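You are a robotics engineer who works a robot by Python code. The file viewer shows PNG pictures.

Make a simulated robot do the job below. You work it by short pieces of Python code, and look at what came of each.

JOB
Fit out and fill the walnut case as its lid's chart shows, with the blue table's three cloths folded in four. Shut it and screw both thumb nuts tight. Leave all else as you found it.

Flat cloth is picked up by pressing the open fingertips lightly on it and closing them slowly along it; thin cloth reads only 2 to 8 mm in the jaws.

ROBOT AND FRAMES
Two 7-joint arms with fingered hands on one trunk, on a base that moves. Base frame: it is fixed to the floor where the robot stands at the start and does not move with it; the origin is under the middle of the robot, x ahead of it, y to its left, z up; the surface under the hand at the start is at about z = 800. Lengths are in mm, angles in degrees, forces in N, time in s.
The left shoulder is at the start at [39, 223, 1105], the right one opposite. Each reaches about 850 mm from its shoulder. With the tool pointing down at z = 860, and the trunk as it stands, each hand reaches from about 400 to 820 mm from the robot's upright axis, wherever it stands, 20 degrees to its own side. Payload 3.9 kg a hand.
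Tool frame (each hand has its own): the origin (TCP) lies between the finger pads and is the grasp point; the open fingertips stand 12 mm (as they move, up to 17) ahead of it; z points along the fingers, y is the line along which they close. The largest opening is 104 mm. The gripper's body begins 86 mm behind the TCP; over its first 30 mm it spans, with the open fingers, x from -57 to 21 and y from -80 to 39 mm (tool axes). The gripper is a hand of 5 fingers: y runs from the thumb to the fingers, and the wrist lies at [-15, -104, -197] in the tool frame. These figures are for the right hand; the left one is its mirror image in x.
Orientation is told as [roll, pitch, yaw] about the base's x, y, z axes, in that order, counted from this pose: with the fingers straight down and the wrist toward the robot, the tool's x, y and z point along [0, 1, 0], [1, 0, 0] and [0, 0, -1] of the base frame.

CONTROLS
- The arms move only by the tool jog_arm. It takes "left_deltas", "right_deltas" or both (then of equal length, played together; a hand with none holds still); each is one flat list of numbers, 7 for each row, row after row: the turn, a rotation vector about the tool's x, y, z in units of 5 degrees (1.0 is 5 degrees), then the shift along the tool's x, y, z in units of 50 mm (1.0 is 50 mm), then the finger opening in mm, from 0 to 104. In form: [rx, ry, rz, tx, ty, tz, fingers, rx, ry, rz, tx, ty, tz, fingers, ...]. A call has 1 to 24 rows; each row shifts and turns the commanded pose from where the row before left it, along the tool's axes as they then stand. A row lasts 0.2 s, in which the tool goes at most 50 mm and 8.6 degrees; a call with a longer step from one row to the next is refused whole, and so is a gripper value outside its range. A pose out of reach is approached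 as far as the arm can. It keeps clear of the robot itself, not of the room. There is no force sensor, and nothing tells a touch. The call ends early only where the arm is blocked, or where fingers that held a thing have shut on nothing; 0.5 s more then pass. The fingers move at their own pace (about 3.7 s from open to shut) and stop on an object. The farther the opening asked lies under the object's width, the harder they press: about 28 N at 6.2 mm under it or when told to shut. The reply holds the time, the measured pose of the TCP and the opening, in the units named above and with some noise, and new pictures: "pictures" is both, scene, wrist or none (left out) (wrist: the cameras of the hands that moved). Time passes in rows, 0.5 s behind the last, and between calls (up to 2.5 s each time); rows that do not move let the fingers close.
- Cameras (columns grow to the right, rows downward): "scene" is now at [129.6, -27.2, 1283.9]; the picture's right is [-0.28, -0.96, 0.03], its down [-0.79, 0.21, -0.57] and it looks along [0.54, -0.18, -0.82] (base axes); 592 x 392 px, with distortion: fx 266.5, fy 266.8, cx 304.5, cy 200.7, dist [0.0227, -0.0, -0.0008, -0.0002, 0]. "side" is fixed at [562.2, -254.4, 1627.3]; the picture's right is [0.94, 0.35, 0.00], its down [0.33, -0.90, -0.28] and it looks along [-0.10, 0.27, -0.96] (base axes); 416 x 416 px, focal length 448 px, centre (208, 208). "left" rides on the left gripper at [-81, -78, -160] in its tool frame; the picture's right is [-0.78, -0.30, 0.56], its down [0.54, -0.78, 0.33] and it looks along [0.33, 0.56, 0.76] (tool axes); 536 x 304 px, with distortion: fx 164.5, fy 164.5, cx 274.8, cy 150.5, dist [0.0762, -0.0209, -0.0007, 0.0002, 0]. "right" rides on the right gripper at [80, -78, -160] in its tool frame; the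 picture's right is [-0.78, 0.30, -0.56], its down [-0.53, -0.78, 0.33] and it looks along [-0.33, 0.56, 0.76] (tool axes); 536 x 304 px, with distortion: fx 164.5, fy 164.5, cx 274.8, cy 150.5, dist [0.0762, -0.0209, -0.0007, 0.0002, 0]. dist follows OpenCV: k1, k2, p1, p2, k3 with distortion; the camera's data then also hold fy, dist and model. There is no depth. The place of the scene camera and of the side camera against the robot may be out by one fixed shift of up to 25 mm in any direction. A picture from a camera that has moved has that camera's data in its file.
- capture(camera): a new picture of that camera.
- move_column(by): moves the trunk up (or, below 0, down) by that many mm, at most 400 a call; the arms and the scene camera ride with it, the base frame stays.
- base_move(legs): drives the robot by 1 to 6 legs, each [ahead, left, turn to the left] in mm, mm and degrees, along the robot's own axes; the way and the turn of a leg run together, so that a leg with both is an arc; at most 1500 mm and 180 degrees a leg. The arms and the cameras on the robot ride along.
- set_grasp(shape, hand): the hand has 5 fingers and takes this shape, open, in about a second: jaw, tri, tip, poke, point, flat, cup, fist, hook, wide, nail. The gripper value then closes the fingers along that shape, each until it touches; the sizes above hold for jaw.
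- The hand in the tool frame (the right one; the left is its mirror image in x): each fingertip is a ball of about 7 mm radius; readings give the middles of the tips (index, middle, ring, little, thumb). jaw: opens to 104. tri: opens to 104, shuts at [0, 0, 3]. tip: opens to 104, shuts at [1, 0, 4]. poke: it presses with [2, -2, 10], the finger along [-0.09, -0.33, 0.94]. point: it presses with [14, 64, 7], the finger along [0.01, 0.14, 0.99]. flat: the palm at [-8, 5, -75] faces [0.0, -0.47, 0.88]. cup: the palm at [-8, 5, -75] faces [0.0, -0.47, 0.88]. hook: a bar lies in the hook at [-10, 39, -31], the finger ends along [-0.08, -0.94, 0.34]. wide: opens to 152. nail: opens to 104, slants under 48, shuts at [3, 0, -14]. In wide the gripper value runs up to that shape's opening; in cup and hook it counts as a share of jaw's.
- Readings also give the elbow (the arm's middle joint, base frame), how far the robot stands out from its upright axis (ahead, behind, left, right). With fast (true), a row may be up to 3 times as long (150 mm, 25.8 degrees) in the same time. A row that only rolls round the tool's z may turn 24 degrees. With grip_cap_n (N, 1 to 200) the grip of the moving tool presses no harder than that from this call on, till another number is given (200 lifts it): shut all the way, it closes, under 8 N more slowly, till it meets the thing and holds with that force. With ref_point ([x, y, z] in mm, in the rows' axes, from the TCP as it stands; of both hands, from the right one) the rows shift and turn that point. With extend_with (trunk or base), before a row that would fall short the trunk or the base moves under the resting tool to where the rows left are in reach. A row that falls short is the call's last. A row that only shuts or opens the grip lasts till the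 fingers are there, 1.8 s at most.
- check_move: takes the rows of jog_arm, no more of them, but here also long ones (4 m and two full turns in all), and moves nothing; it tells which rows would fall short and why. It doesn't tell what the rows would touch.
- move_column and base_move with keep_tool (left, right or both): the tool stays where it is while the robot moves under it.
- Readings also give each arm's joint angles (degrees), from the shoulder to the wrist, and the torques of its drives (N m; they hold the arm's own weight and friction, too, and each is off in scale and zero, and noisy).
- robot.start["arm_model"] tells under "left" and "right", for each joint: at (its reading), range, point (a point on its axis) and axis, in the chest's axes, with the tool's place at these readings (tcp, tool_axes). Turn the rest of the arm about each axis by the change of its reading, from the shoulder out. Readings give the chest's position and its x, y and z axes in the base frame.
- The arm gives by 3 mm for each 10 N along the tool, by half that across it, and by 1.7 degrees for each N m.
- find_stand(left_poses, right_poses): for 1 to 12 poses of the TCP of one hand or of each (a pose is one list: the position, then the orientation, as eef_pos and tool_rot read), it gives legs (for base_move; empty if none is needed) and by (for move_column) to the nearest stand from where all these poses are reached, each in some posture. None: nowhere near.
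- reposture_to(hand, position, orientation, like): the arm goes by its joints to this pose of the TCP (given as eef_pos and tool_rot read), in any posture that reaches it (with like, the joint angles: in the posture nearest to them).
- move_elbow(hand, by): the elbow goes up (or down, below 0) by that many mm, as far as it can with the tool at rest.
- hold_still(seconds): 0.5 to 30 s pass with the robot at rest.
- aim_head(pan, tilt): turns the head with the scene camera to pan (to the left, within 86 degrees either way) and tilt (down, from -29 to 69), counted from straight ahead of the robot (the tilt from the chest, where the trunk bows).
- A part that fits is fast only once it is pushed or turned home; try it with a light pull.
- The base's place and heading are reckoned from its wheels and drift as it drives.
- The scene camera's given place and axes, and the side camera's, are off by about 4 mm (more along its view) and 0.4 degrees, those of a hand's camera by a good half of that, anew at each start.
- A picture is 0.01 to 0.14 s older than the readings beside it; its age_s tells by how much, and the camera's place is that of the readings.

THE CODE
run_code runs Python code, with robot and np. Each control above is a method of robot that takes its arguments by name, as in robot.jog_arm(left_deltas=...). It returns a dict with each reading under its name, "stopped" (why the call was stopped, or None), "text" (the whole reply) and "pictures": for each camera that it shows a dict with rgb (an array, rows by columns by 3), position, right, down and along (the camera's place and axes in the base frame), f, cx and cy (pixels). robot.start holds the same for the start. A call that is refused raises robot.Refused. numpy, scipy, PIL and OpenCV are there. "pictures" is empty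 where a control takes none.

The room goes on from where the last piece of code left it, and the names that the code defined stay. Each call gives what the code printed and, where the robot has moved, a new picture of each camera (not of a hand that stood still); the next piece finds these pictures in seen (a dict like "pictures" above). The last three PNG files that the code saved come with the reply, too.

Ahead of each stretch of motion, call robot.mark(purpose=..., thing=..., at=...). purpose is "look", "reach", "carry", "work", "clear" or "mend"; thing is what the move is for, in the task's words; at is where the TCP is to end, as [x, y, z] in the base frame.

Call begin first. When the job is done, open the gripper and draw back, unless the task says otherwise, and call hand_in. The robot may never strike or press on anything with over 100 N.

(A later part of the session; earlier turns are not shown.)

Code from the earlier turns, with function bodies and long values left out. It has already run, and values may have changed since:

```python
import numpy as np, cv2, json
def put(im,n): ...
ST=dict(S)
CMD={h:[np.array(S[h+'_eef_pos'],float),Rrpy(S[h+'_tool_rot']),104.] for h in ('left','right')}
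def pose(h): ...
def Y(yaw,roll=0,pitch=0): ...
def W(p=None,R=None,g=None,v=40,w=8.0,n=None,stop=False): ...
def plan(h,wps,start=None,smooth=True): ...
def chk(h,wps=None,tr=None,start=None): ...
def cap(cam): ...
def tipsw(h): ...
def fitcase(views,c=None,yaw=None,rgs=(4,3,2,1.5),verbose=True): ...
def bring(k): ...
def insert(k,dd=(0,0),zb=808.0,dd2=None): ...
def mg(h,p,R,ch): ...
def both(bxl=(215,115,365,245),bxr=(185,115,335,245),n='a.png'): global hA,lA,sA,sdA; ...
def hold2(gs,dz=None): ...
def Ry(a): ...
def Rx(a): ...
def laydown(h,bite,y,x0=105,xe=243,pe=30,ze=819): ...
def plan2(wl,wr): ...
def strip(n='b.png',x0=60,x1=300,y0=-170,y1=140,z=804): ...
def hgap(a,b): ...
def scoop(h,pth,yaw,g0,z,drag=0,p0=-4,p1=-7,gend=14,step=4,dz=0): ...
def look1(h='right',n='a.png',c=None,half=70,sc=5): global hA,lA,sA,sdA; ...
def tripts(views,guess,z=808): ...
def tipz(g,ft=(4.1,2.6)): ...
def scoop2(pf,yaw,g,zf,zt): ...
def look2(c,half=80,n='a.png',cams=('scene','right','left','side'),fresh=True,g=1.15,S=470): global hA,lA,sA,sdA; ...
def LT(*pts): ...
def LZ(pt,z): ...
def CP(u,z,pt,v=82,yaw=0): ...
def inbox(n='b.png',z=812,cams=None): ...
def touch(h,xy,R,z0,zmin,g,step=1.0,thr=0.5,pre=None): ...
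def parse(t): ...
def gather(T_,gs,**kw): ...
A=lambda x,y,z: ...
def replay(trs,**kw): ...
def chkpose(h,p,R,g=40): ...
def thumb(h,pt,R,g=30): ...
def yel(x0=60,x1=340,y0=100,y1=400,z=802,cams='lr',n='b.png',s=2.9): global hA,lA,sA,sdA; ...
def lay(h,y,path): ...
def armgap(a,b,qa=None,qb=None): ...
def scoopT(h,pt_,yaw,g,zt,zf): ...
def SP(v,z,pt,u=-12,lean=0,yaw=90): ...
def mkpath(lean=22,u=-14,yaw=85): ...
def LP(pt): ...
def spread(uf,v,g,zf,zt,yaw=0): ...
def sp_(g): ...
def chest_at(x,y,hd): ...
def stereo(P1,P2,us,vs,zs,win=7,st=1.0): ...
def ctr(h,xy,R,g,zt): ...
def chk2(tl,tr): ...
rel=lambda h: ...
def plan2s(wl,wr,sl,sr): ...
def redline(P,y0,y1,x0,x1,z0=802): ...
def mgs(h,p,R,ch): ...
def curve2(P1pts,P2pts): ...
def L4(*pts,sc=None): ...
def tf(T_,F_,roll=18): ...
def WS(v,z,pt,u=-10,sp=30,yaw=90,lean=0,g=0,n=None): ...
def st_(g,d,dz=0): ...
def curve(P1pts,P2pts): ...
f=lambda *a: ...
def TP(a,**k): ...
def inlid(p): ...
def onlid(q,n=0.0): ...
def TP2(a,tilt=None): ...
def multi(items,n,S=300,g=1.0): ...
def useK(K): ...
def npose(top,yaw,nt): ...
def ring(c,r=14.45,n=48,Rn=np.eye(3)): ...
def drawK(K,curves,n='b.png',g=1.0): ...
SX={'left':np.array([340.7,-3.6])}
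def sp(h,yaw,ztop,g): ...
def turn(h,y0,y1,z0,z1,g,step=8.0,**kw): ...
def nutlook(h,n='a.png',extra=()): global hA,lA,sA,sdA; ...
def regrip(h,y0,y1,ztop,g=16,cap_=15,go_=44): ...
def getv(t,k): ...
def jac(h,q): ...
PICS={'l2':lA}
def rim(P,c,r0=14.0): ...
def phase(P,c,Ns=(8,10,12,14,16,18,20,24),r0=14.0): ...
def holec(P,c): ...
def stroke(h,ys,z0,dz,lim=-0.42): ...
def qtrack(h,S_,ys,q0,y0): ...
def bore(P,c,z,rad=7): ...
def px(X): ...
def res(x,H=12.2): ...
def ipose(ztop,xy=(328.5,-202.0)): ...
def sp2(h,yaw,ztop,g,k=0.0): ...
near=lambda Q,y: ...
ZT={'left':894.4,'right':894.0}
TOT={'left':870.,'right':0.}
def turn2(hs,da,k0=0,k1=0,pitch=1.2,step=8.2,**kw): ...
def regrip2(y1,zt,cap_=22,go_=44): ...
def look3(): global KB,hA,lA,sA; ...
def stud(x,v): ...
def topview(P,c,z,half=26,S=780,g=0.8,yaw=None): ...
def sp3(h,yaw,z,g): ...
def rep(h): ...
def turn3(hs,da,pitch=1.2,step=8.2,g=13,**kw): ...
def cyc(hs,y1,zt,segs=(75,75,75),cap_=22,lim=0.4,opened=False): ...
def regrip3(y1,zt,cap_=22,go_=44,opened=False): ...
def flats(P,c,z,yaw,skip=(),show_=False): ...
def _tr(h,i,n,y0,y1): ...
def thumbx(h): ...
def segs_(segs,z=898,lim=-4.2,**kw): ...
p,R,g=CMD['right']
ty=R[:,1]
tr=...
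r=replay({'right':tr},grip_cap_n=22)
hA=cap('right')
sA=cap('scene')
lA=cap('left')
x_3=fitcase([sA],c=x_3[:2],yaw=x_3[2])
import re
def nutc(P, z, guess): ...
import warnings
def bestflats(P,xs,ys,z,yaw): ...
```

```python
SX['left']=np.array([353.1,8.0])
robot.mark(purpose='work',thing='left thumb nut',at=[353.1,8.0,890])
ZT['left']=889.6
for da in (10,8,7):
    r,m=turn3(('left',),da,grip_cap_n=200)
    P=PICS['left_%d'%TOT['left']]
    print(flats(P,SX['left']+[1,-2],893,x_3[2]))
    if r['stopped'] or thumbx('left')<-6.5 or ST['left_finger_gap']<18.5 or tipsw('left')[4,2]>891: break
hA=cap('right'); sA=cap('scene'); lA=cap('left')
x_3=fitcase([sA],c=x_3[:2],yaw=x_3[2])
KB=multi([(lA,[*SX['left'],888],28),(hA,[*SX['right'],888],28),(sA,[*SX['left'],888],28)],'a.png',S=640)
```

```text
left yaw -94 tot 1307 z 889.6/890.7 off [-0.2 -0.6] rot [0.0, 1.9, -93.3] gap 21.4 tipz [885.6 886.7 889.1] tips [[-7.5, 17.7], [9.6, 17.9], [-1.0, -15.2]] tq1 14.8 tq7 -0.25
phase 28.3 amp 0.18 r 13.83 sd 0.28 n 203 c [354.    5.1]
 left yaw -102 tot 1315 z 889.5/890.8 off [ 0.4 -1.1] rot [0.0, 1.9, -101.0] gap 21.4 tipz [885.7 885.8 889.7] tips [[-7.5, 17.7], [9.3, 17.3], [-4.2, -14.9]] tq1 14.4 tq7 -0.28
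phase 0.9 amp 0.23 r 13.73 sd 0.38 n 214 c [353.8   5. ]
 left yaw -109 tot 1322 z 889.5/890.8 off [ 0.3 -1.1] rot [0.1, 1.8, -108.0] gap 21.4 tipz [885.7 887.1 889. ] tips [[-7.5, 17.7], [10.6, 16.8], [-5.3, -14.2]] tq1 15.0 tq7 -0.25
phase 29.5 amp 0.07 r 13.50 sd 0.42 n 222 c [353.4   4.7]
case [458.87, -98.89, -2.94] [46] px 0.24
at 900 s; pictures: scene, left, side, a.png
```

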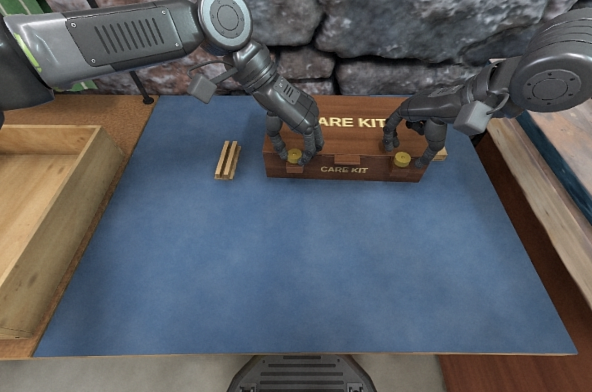

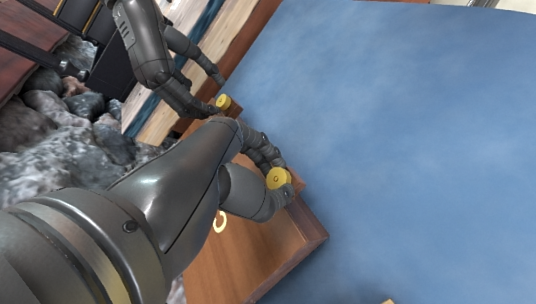

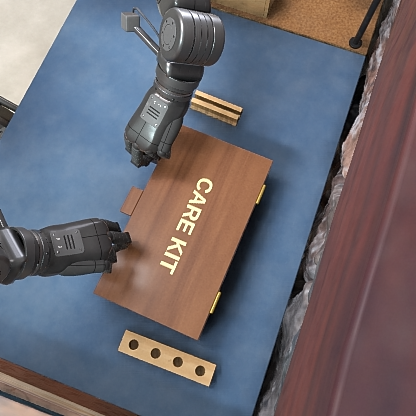

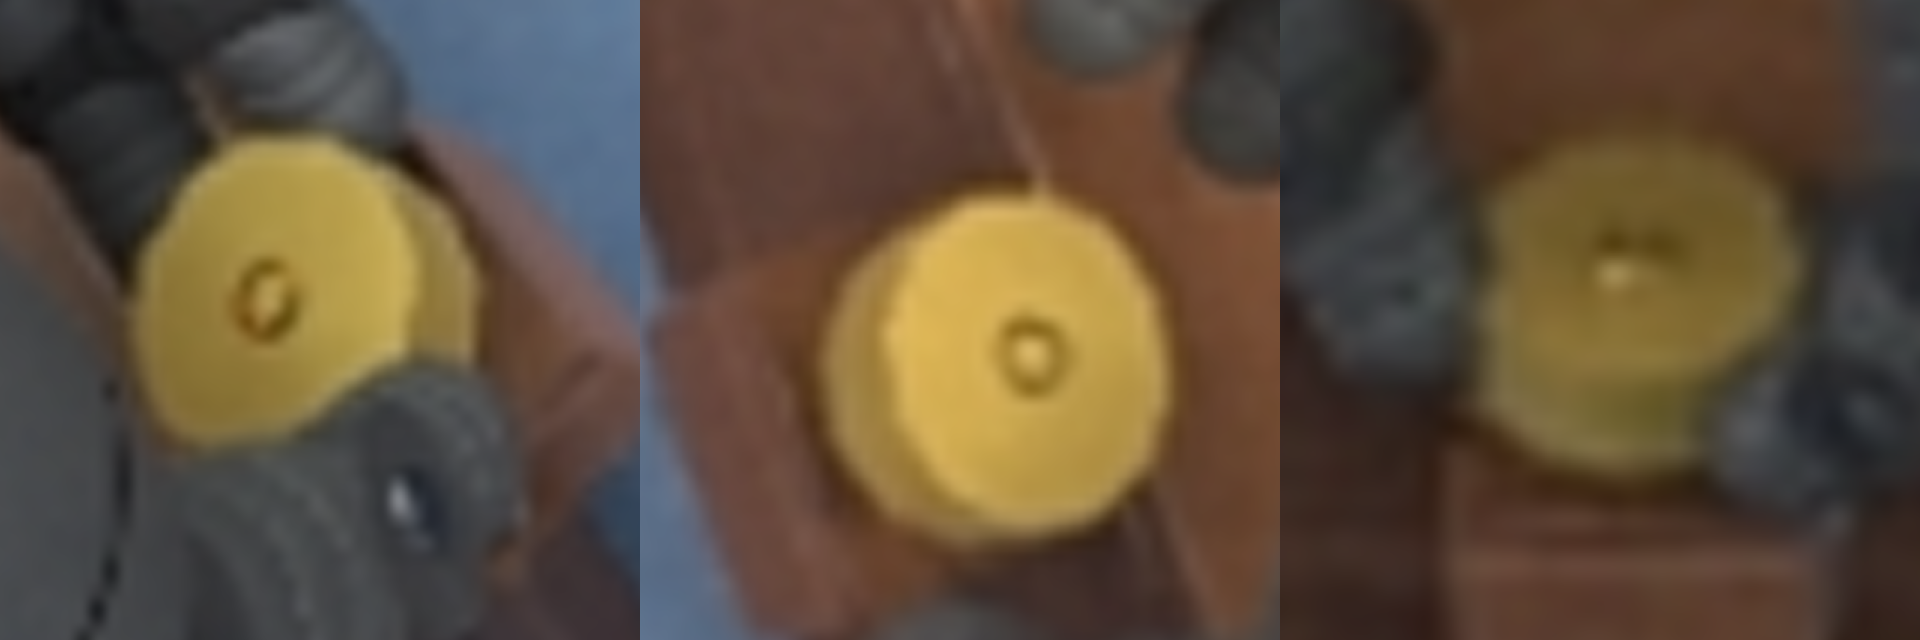

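```python
def avgpic(cam,n=8):
    Ps=[cap(cam) for _ in range(n)]; P=dict(Ps[0]); P['rgb']=np.mean([p['rgb'].astype(np.float32) for p in Ps],0)
    for k in ('position','right','down','along'): P[k]=np.mean([np.array(p[k],float) for p in Ps],0)
    return P
aL=avgpic('left'); aR=avgpic('right')
PICS['aL1322']=aL; PICS['aR1']=aR
aL8=dict(aL,rgb=aL['rgb'].round().astype(np.uint8)); aR8=dict(aR,rgb=aR['rgb'].round().astype(np.uint8))
for sk in ((),((240,330),),((230,340),(60,130))):
    print(sk,flats(aL,SX['left']+[1,-2],893,-2.9,skip=sk))
print(flats(aR,SX['right']+[0,-4],897,-2.9))
for k in ('left_1307','left_1315','left_1322'): print(k,flats(PICS[k],SX['left']+[1,-2],893,-2.9,skip=((230,340),)))
put(np.hstack([topview(PICS['left_1307'],(354,5),893,half=18,S=480,yaw=-2.9),topview(PICS['left_1315'],(354,5),893,half=18,S=480,yaw=-2.9),topview(aL8,(353.6,4.8),893,half=18,S=480,yaw=-2.9),topview(aR8,(343.5,-197),897,half=18,S=480,yaw=-2.9)]),'a.png')
```

```text
() phase 29.3 amp 0.07 r 13.49 sd 0.42 n 222 c [353.3   4.7]
((240, 330),) phase 29.6 amp 0.18 r 13.98 sd 0.20 n 159 c [353.7   5.6]
((230, 340), (60, 130)) phase 29.9 amp 0.15 r 14.04 sd 0.16 n 101 c [353.8   5.7]
phase 28.8 amp 0.13 r 13.82 sd 0.17 n 210 c [ 343.3 -196.8]
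left_1307 phase 1.2 amp 0.13 r 14.07 sd 0.12 n 148 c [354.2   5.6]
left_1315 phase 1.1 amp 0.16 r 14.06 sd 0.13 n 155 c [354.    5.6]
left_1322 phase 29.7 amp 0.20 r 14.07 sd 0.18 n 150 c [353.8   5.7]
at 900 s; pictures: a.png
```

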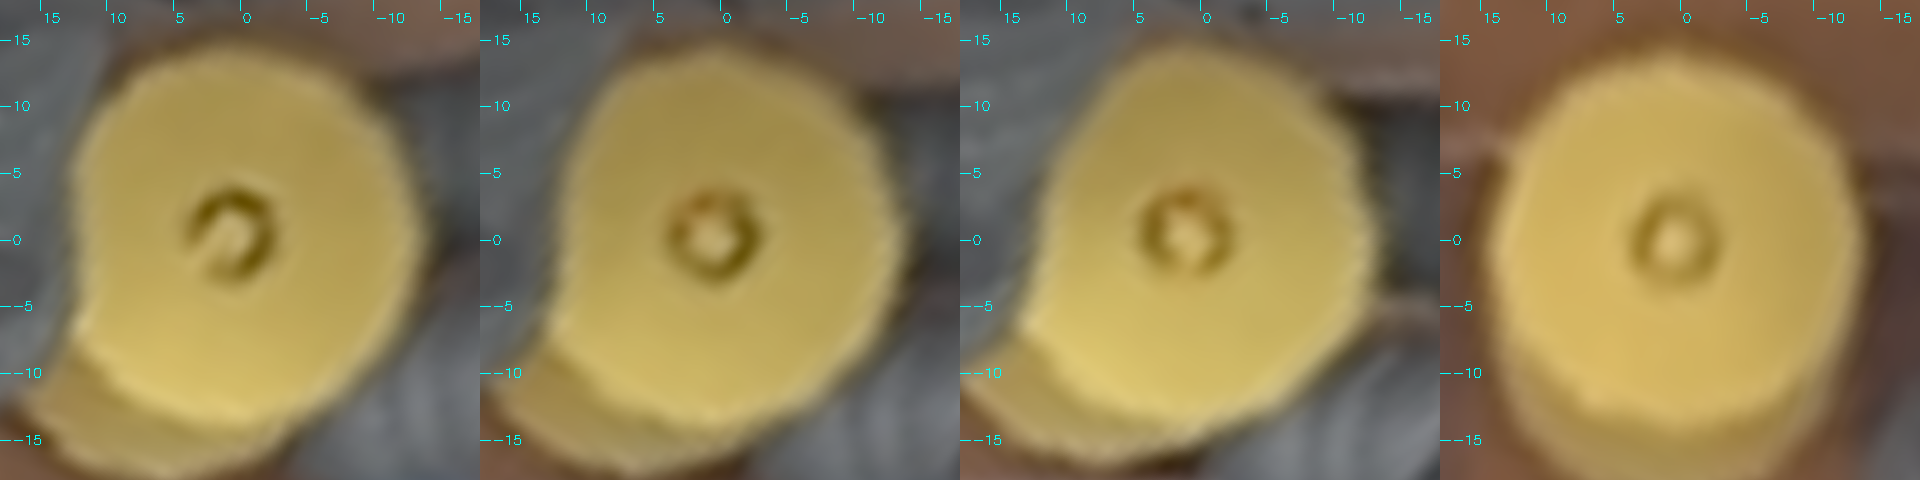

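```python
p,R,g=CMD['left']; pm=np.array([*(SX['left']-np.array([2.1,-1.4])),p[2]])
print(p,pm,pose('left')[0])
t0=[(p,R,26.),(p,R,32.),(p,R,38.),(p+[0,0,1],R,43.)]
tl=t0+plan('left',[W(p+[0,0,28],R,46,v=14),W([305,90,1000],Y(-80),50,v=32)],start=t0[-1])
pr,Rr,gr=CMD['right']
trr=plan('right',[W(pr+[-3,-3,25],Rr,46,v=16),W([300,-270,1000],Y(39),50,v=26)])
print(len(tl),len(trr))
print(chk('left',tr=tl)); print(chk('right',tr=trr))
```

```text
[351.1  10.9 889.4] [351.    9.4 889.4] [353.5   8.5 890.8]
12 8
every row is in reach
left fingertips at the last pose, as now bent (base frame): [[301.0, 68.0, 997.0], [319.0, 72.0, 998.0], [330.0, 96.0, 1065.0], [341.0, 99.0, 1071.0], [298.0, 100.0, 998.0]]
every row is in reach
right fingertips at the last pose, as now bent (base frame): [[318.0, -246.0, 996.0], [329.0, -260.0, 996.0], [311.0, -295.0, 1055.0], [317.0, -304.0, 1062.0], [278.0, -290.0, 997.0]]
at 900 s; pictures: scene, side
```

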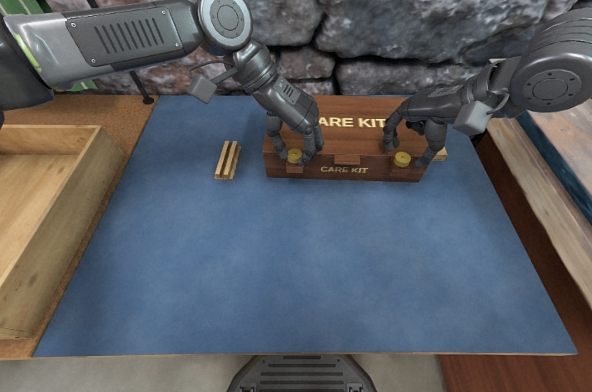

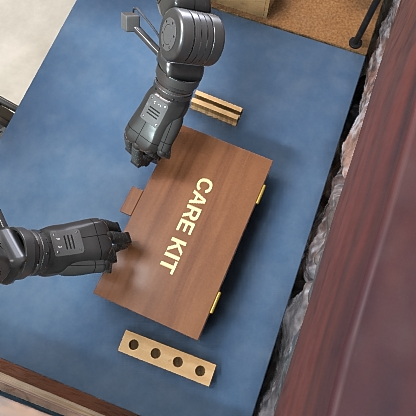

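```python
robot.mark(purpose='clear',thing='walnut case',at=[305,90,1000])
r=replay({'left':tl,'right':trr}); print(r['stopped'])
print(pose('left')[0],ST['left_finger_gap'],pose('right')[0],ST['right_finger_gap'])
sA=cap('scene'); lA=cap('left'); hA=cap('right'); dA=cap('side')
x_3=fitcase([sA],c=x_3[:2],yaw=x_3[2])
aL=avgpic('left',6); aR=avgpic('right',6); aS=avgpic('scene',6)
u8=lambda P:dict(P,rgb=P['rgb'].round().astype(np.uint8))
put(cv2.resize(u8(aS)['rgb'],None,fx=2.5,fy=2.5,interpolation=cv2.INTER_CUBIC),'b.png')
put(cv2.resize(dA['rgb'],None,fx=2.5,fy=2.5,interpolation=cv2.INTER_CUBIC),'c.png')
KB=multi([(u8(aS),[*SX['left'],880],45),(u8(aS),[344,-193,880],45),(u8(aL),[*SX['left'],880],45),(u8(aR),[344,-193,880],45)],'a.png',S=480)
```

```text
None
[ 306.    88.3 1000.5] 47.9 [ 301.  -270.6 1000. ] 48.2
case [458.99, -99.71, -2.78] [46] px 0.25
at 903 s; pictures: scene, right, left, side, b.png, c.png, a.png
```

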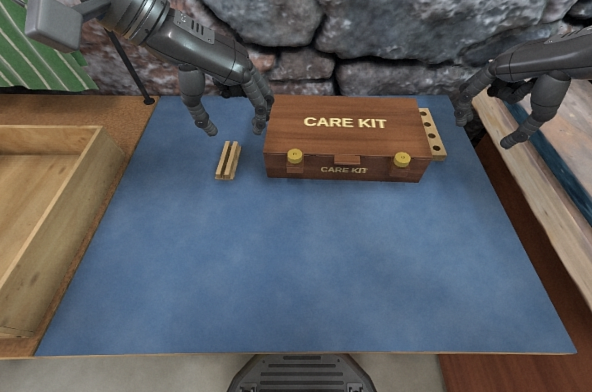

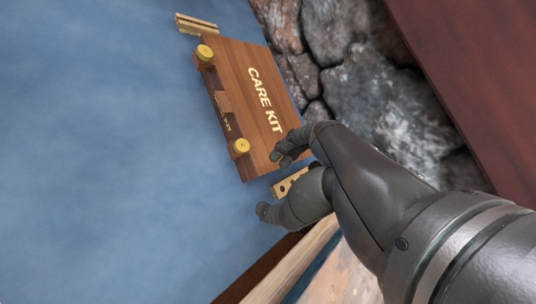

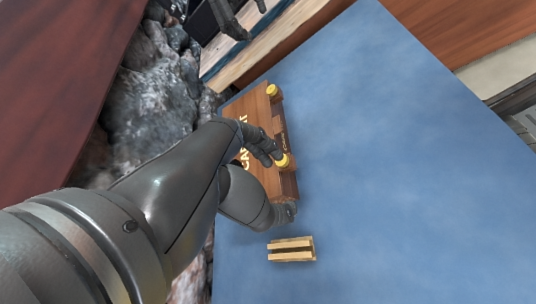

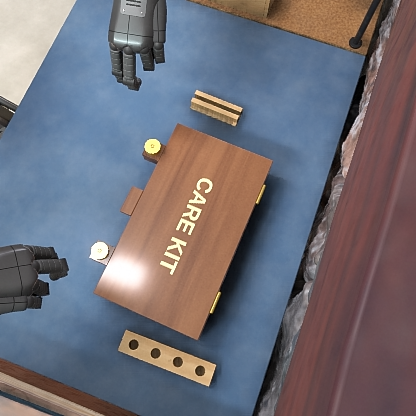

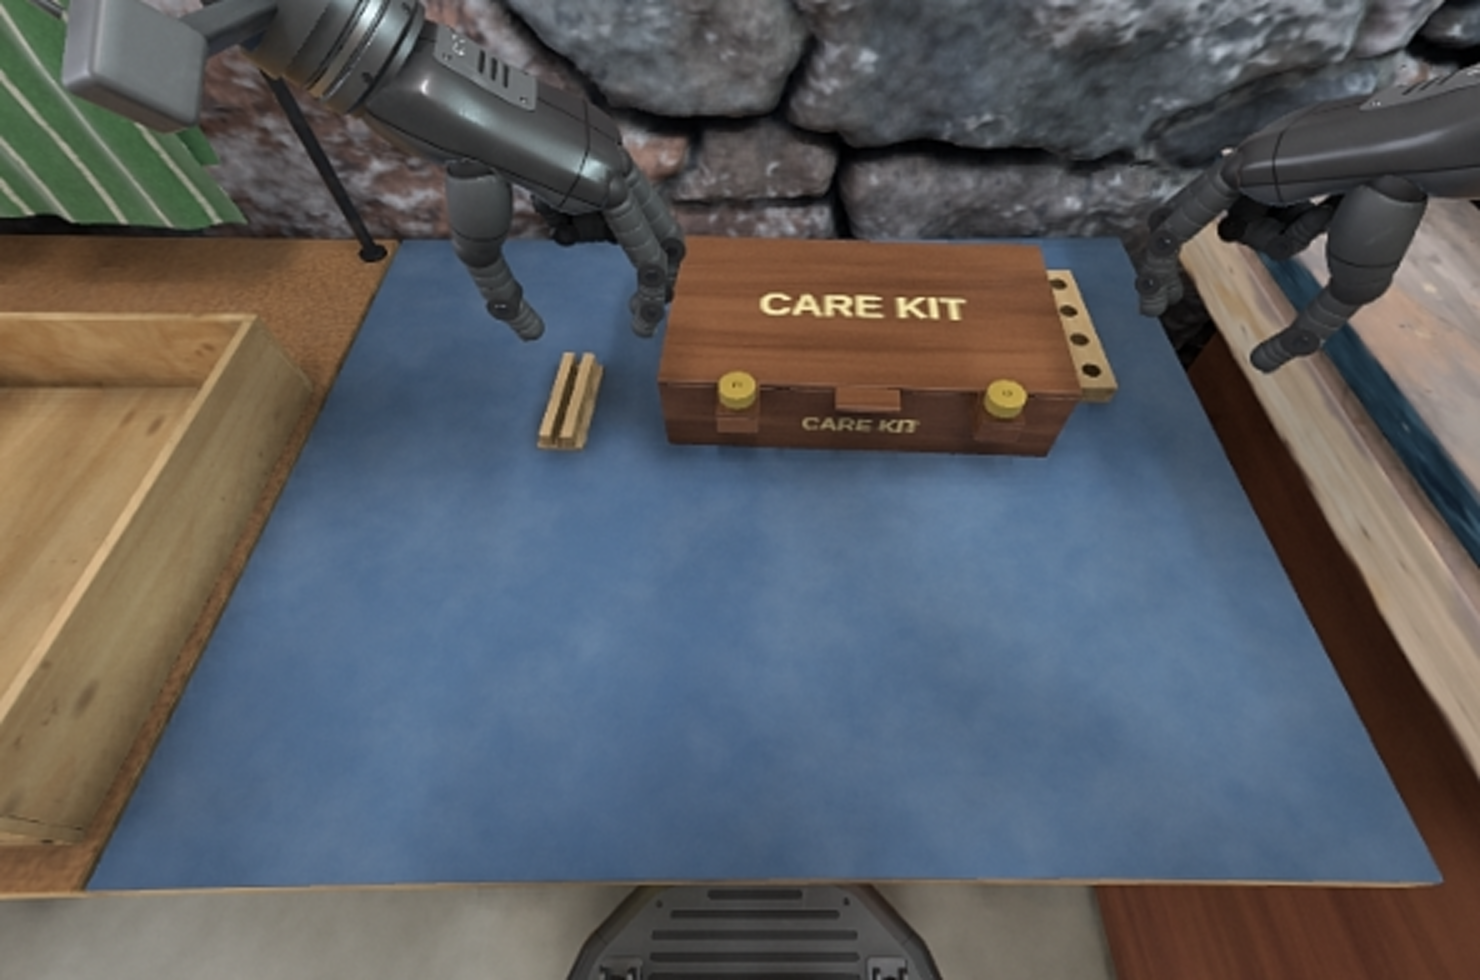

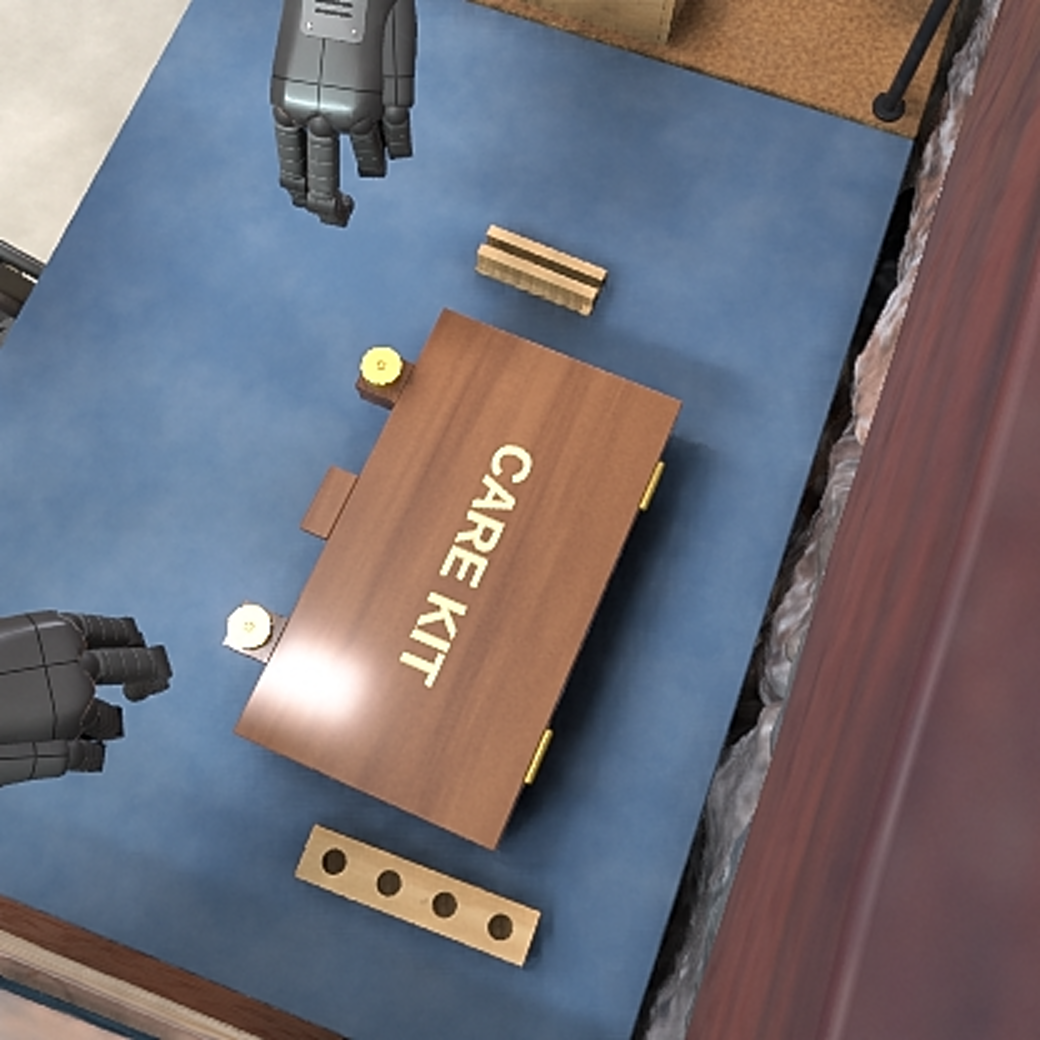

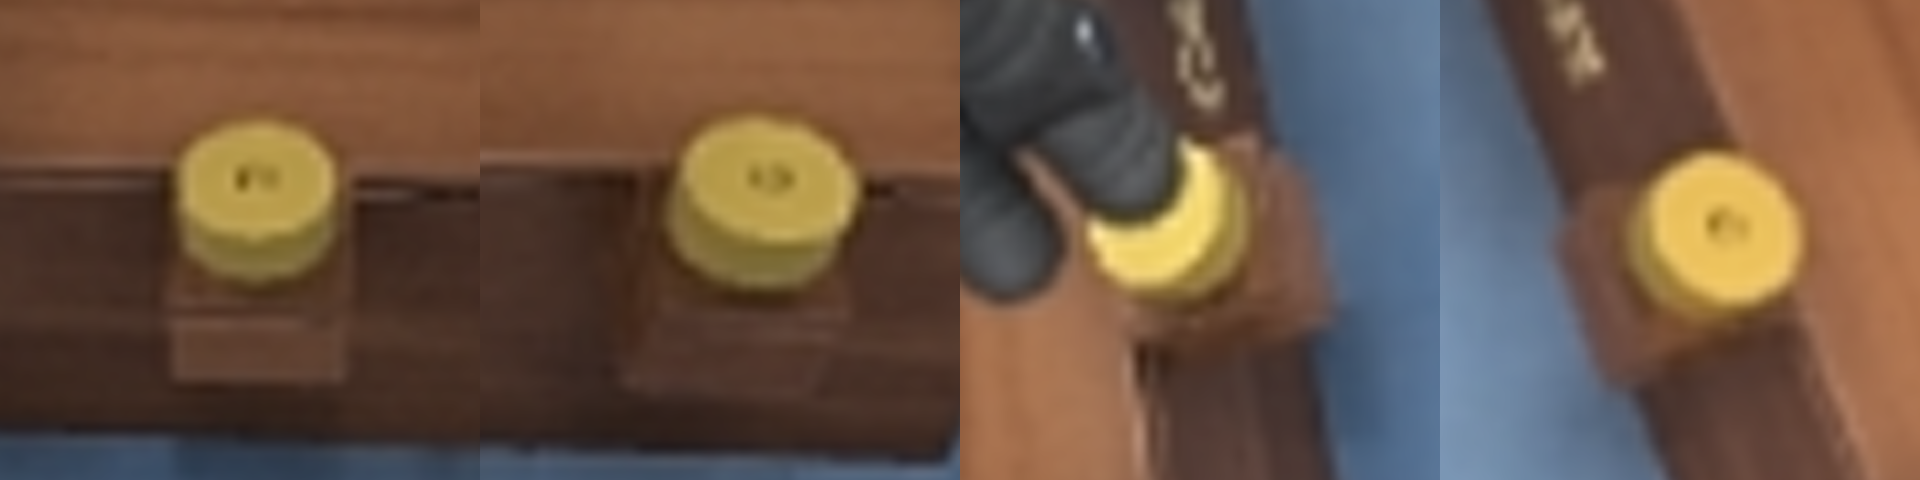

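```python
s0=robot.start['pictures']['side']['rgb']; s1=dA['rgb']
put(cv2.resize(np.hstack([s0,s1,((s0.astype(int)+s1)//2).astype(np.uint8)]),None,fx=1.55,fy=1.55,interpolation=cv2.INTER_CUBIC),'a.png')
```

```text
at 903 s; pictures: a.png
```

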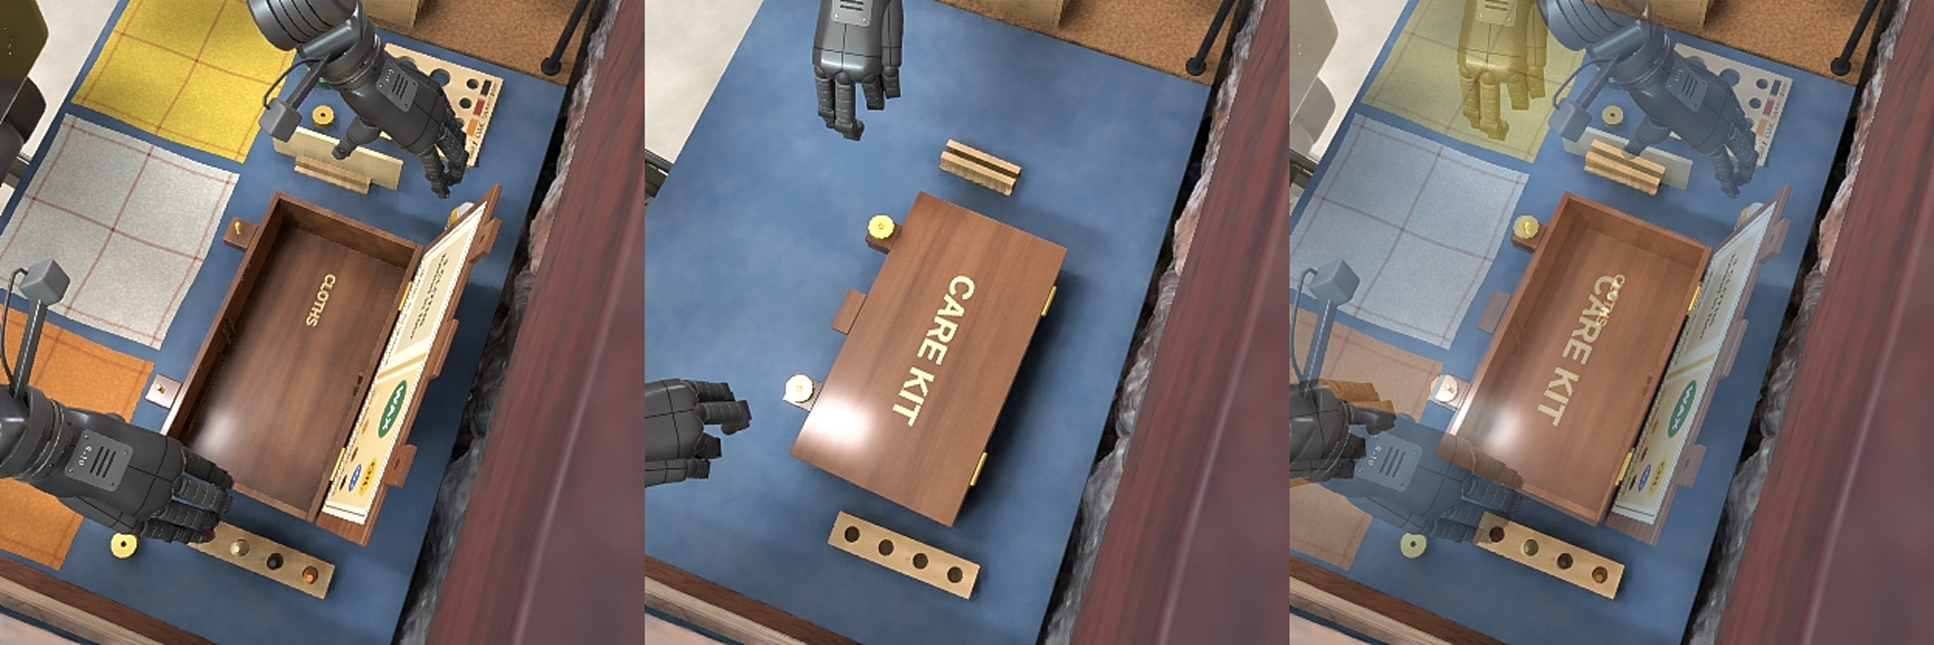

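Request:
hand_in()

```text
Handed in.
```

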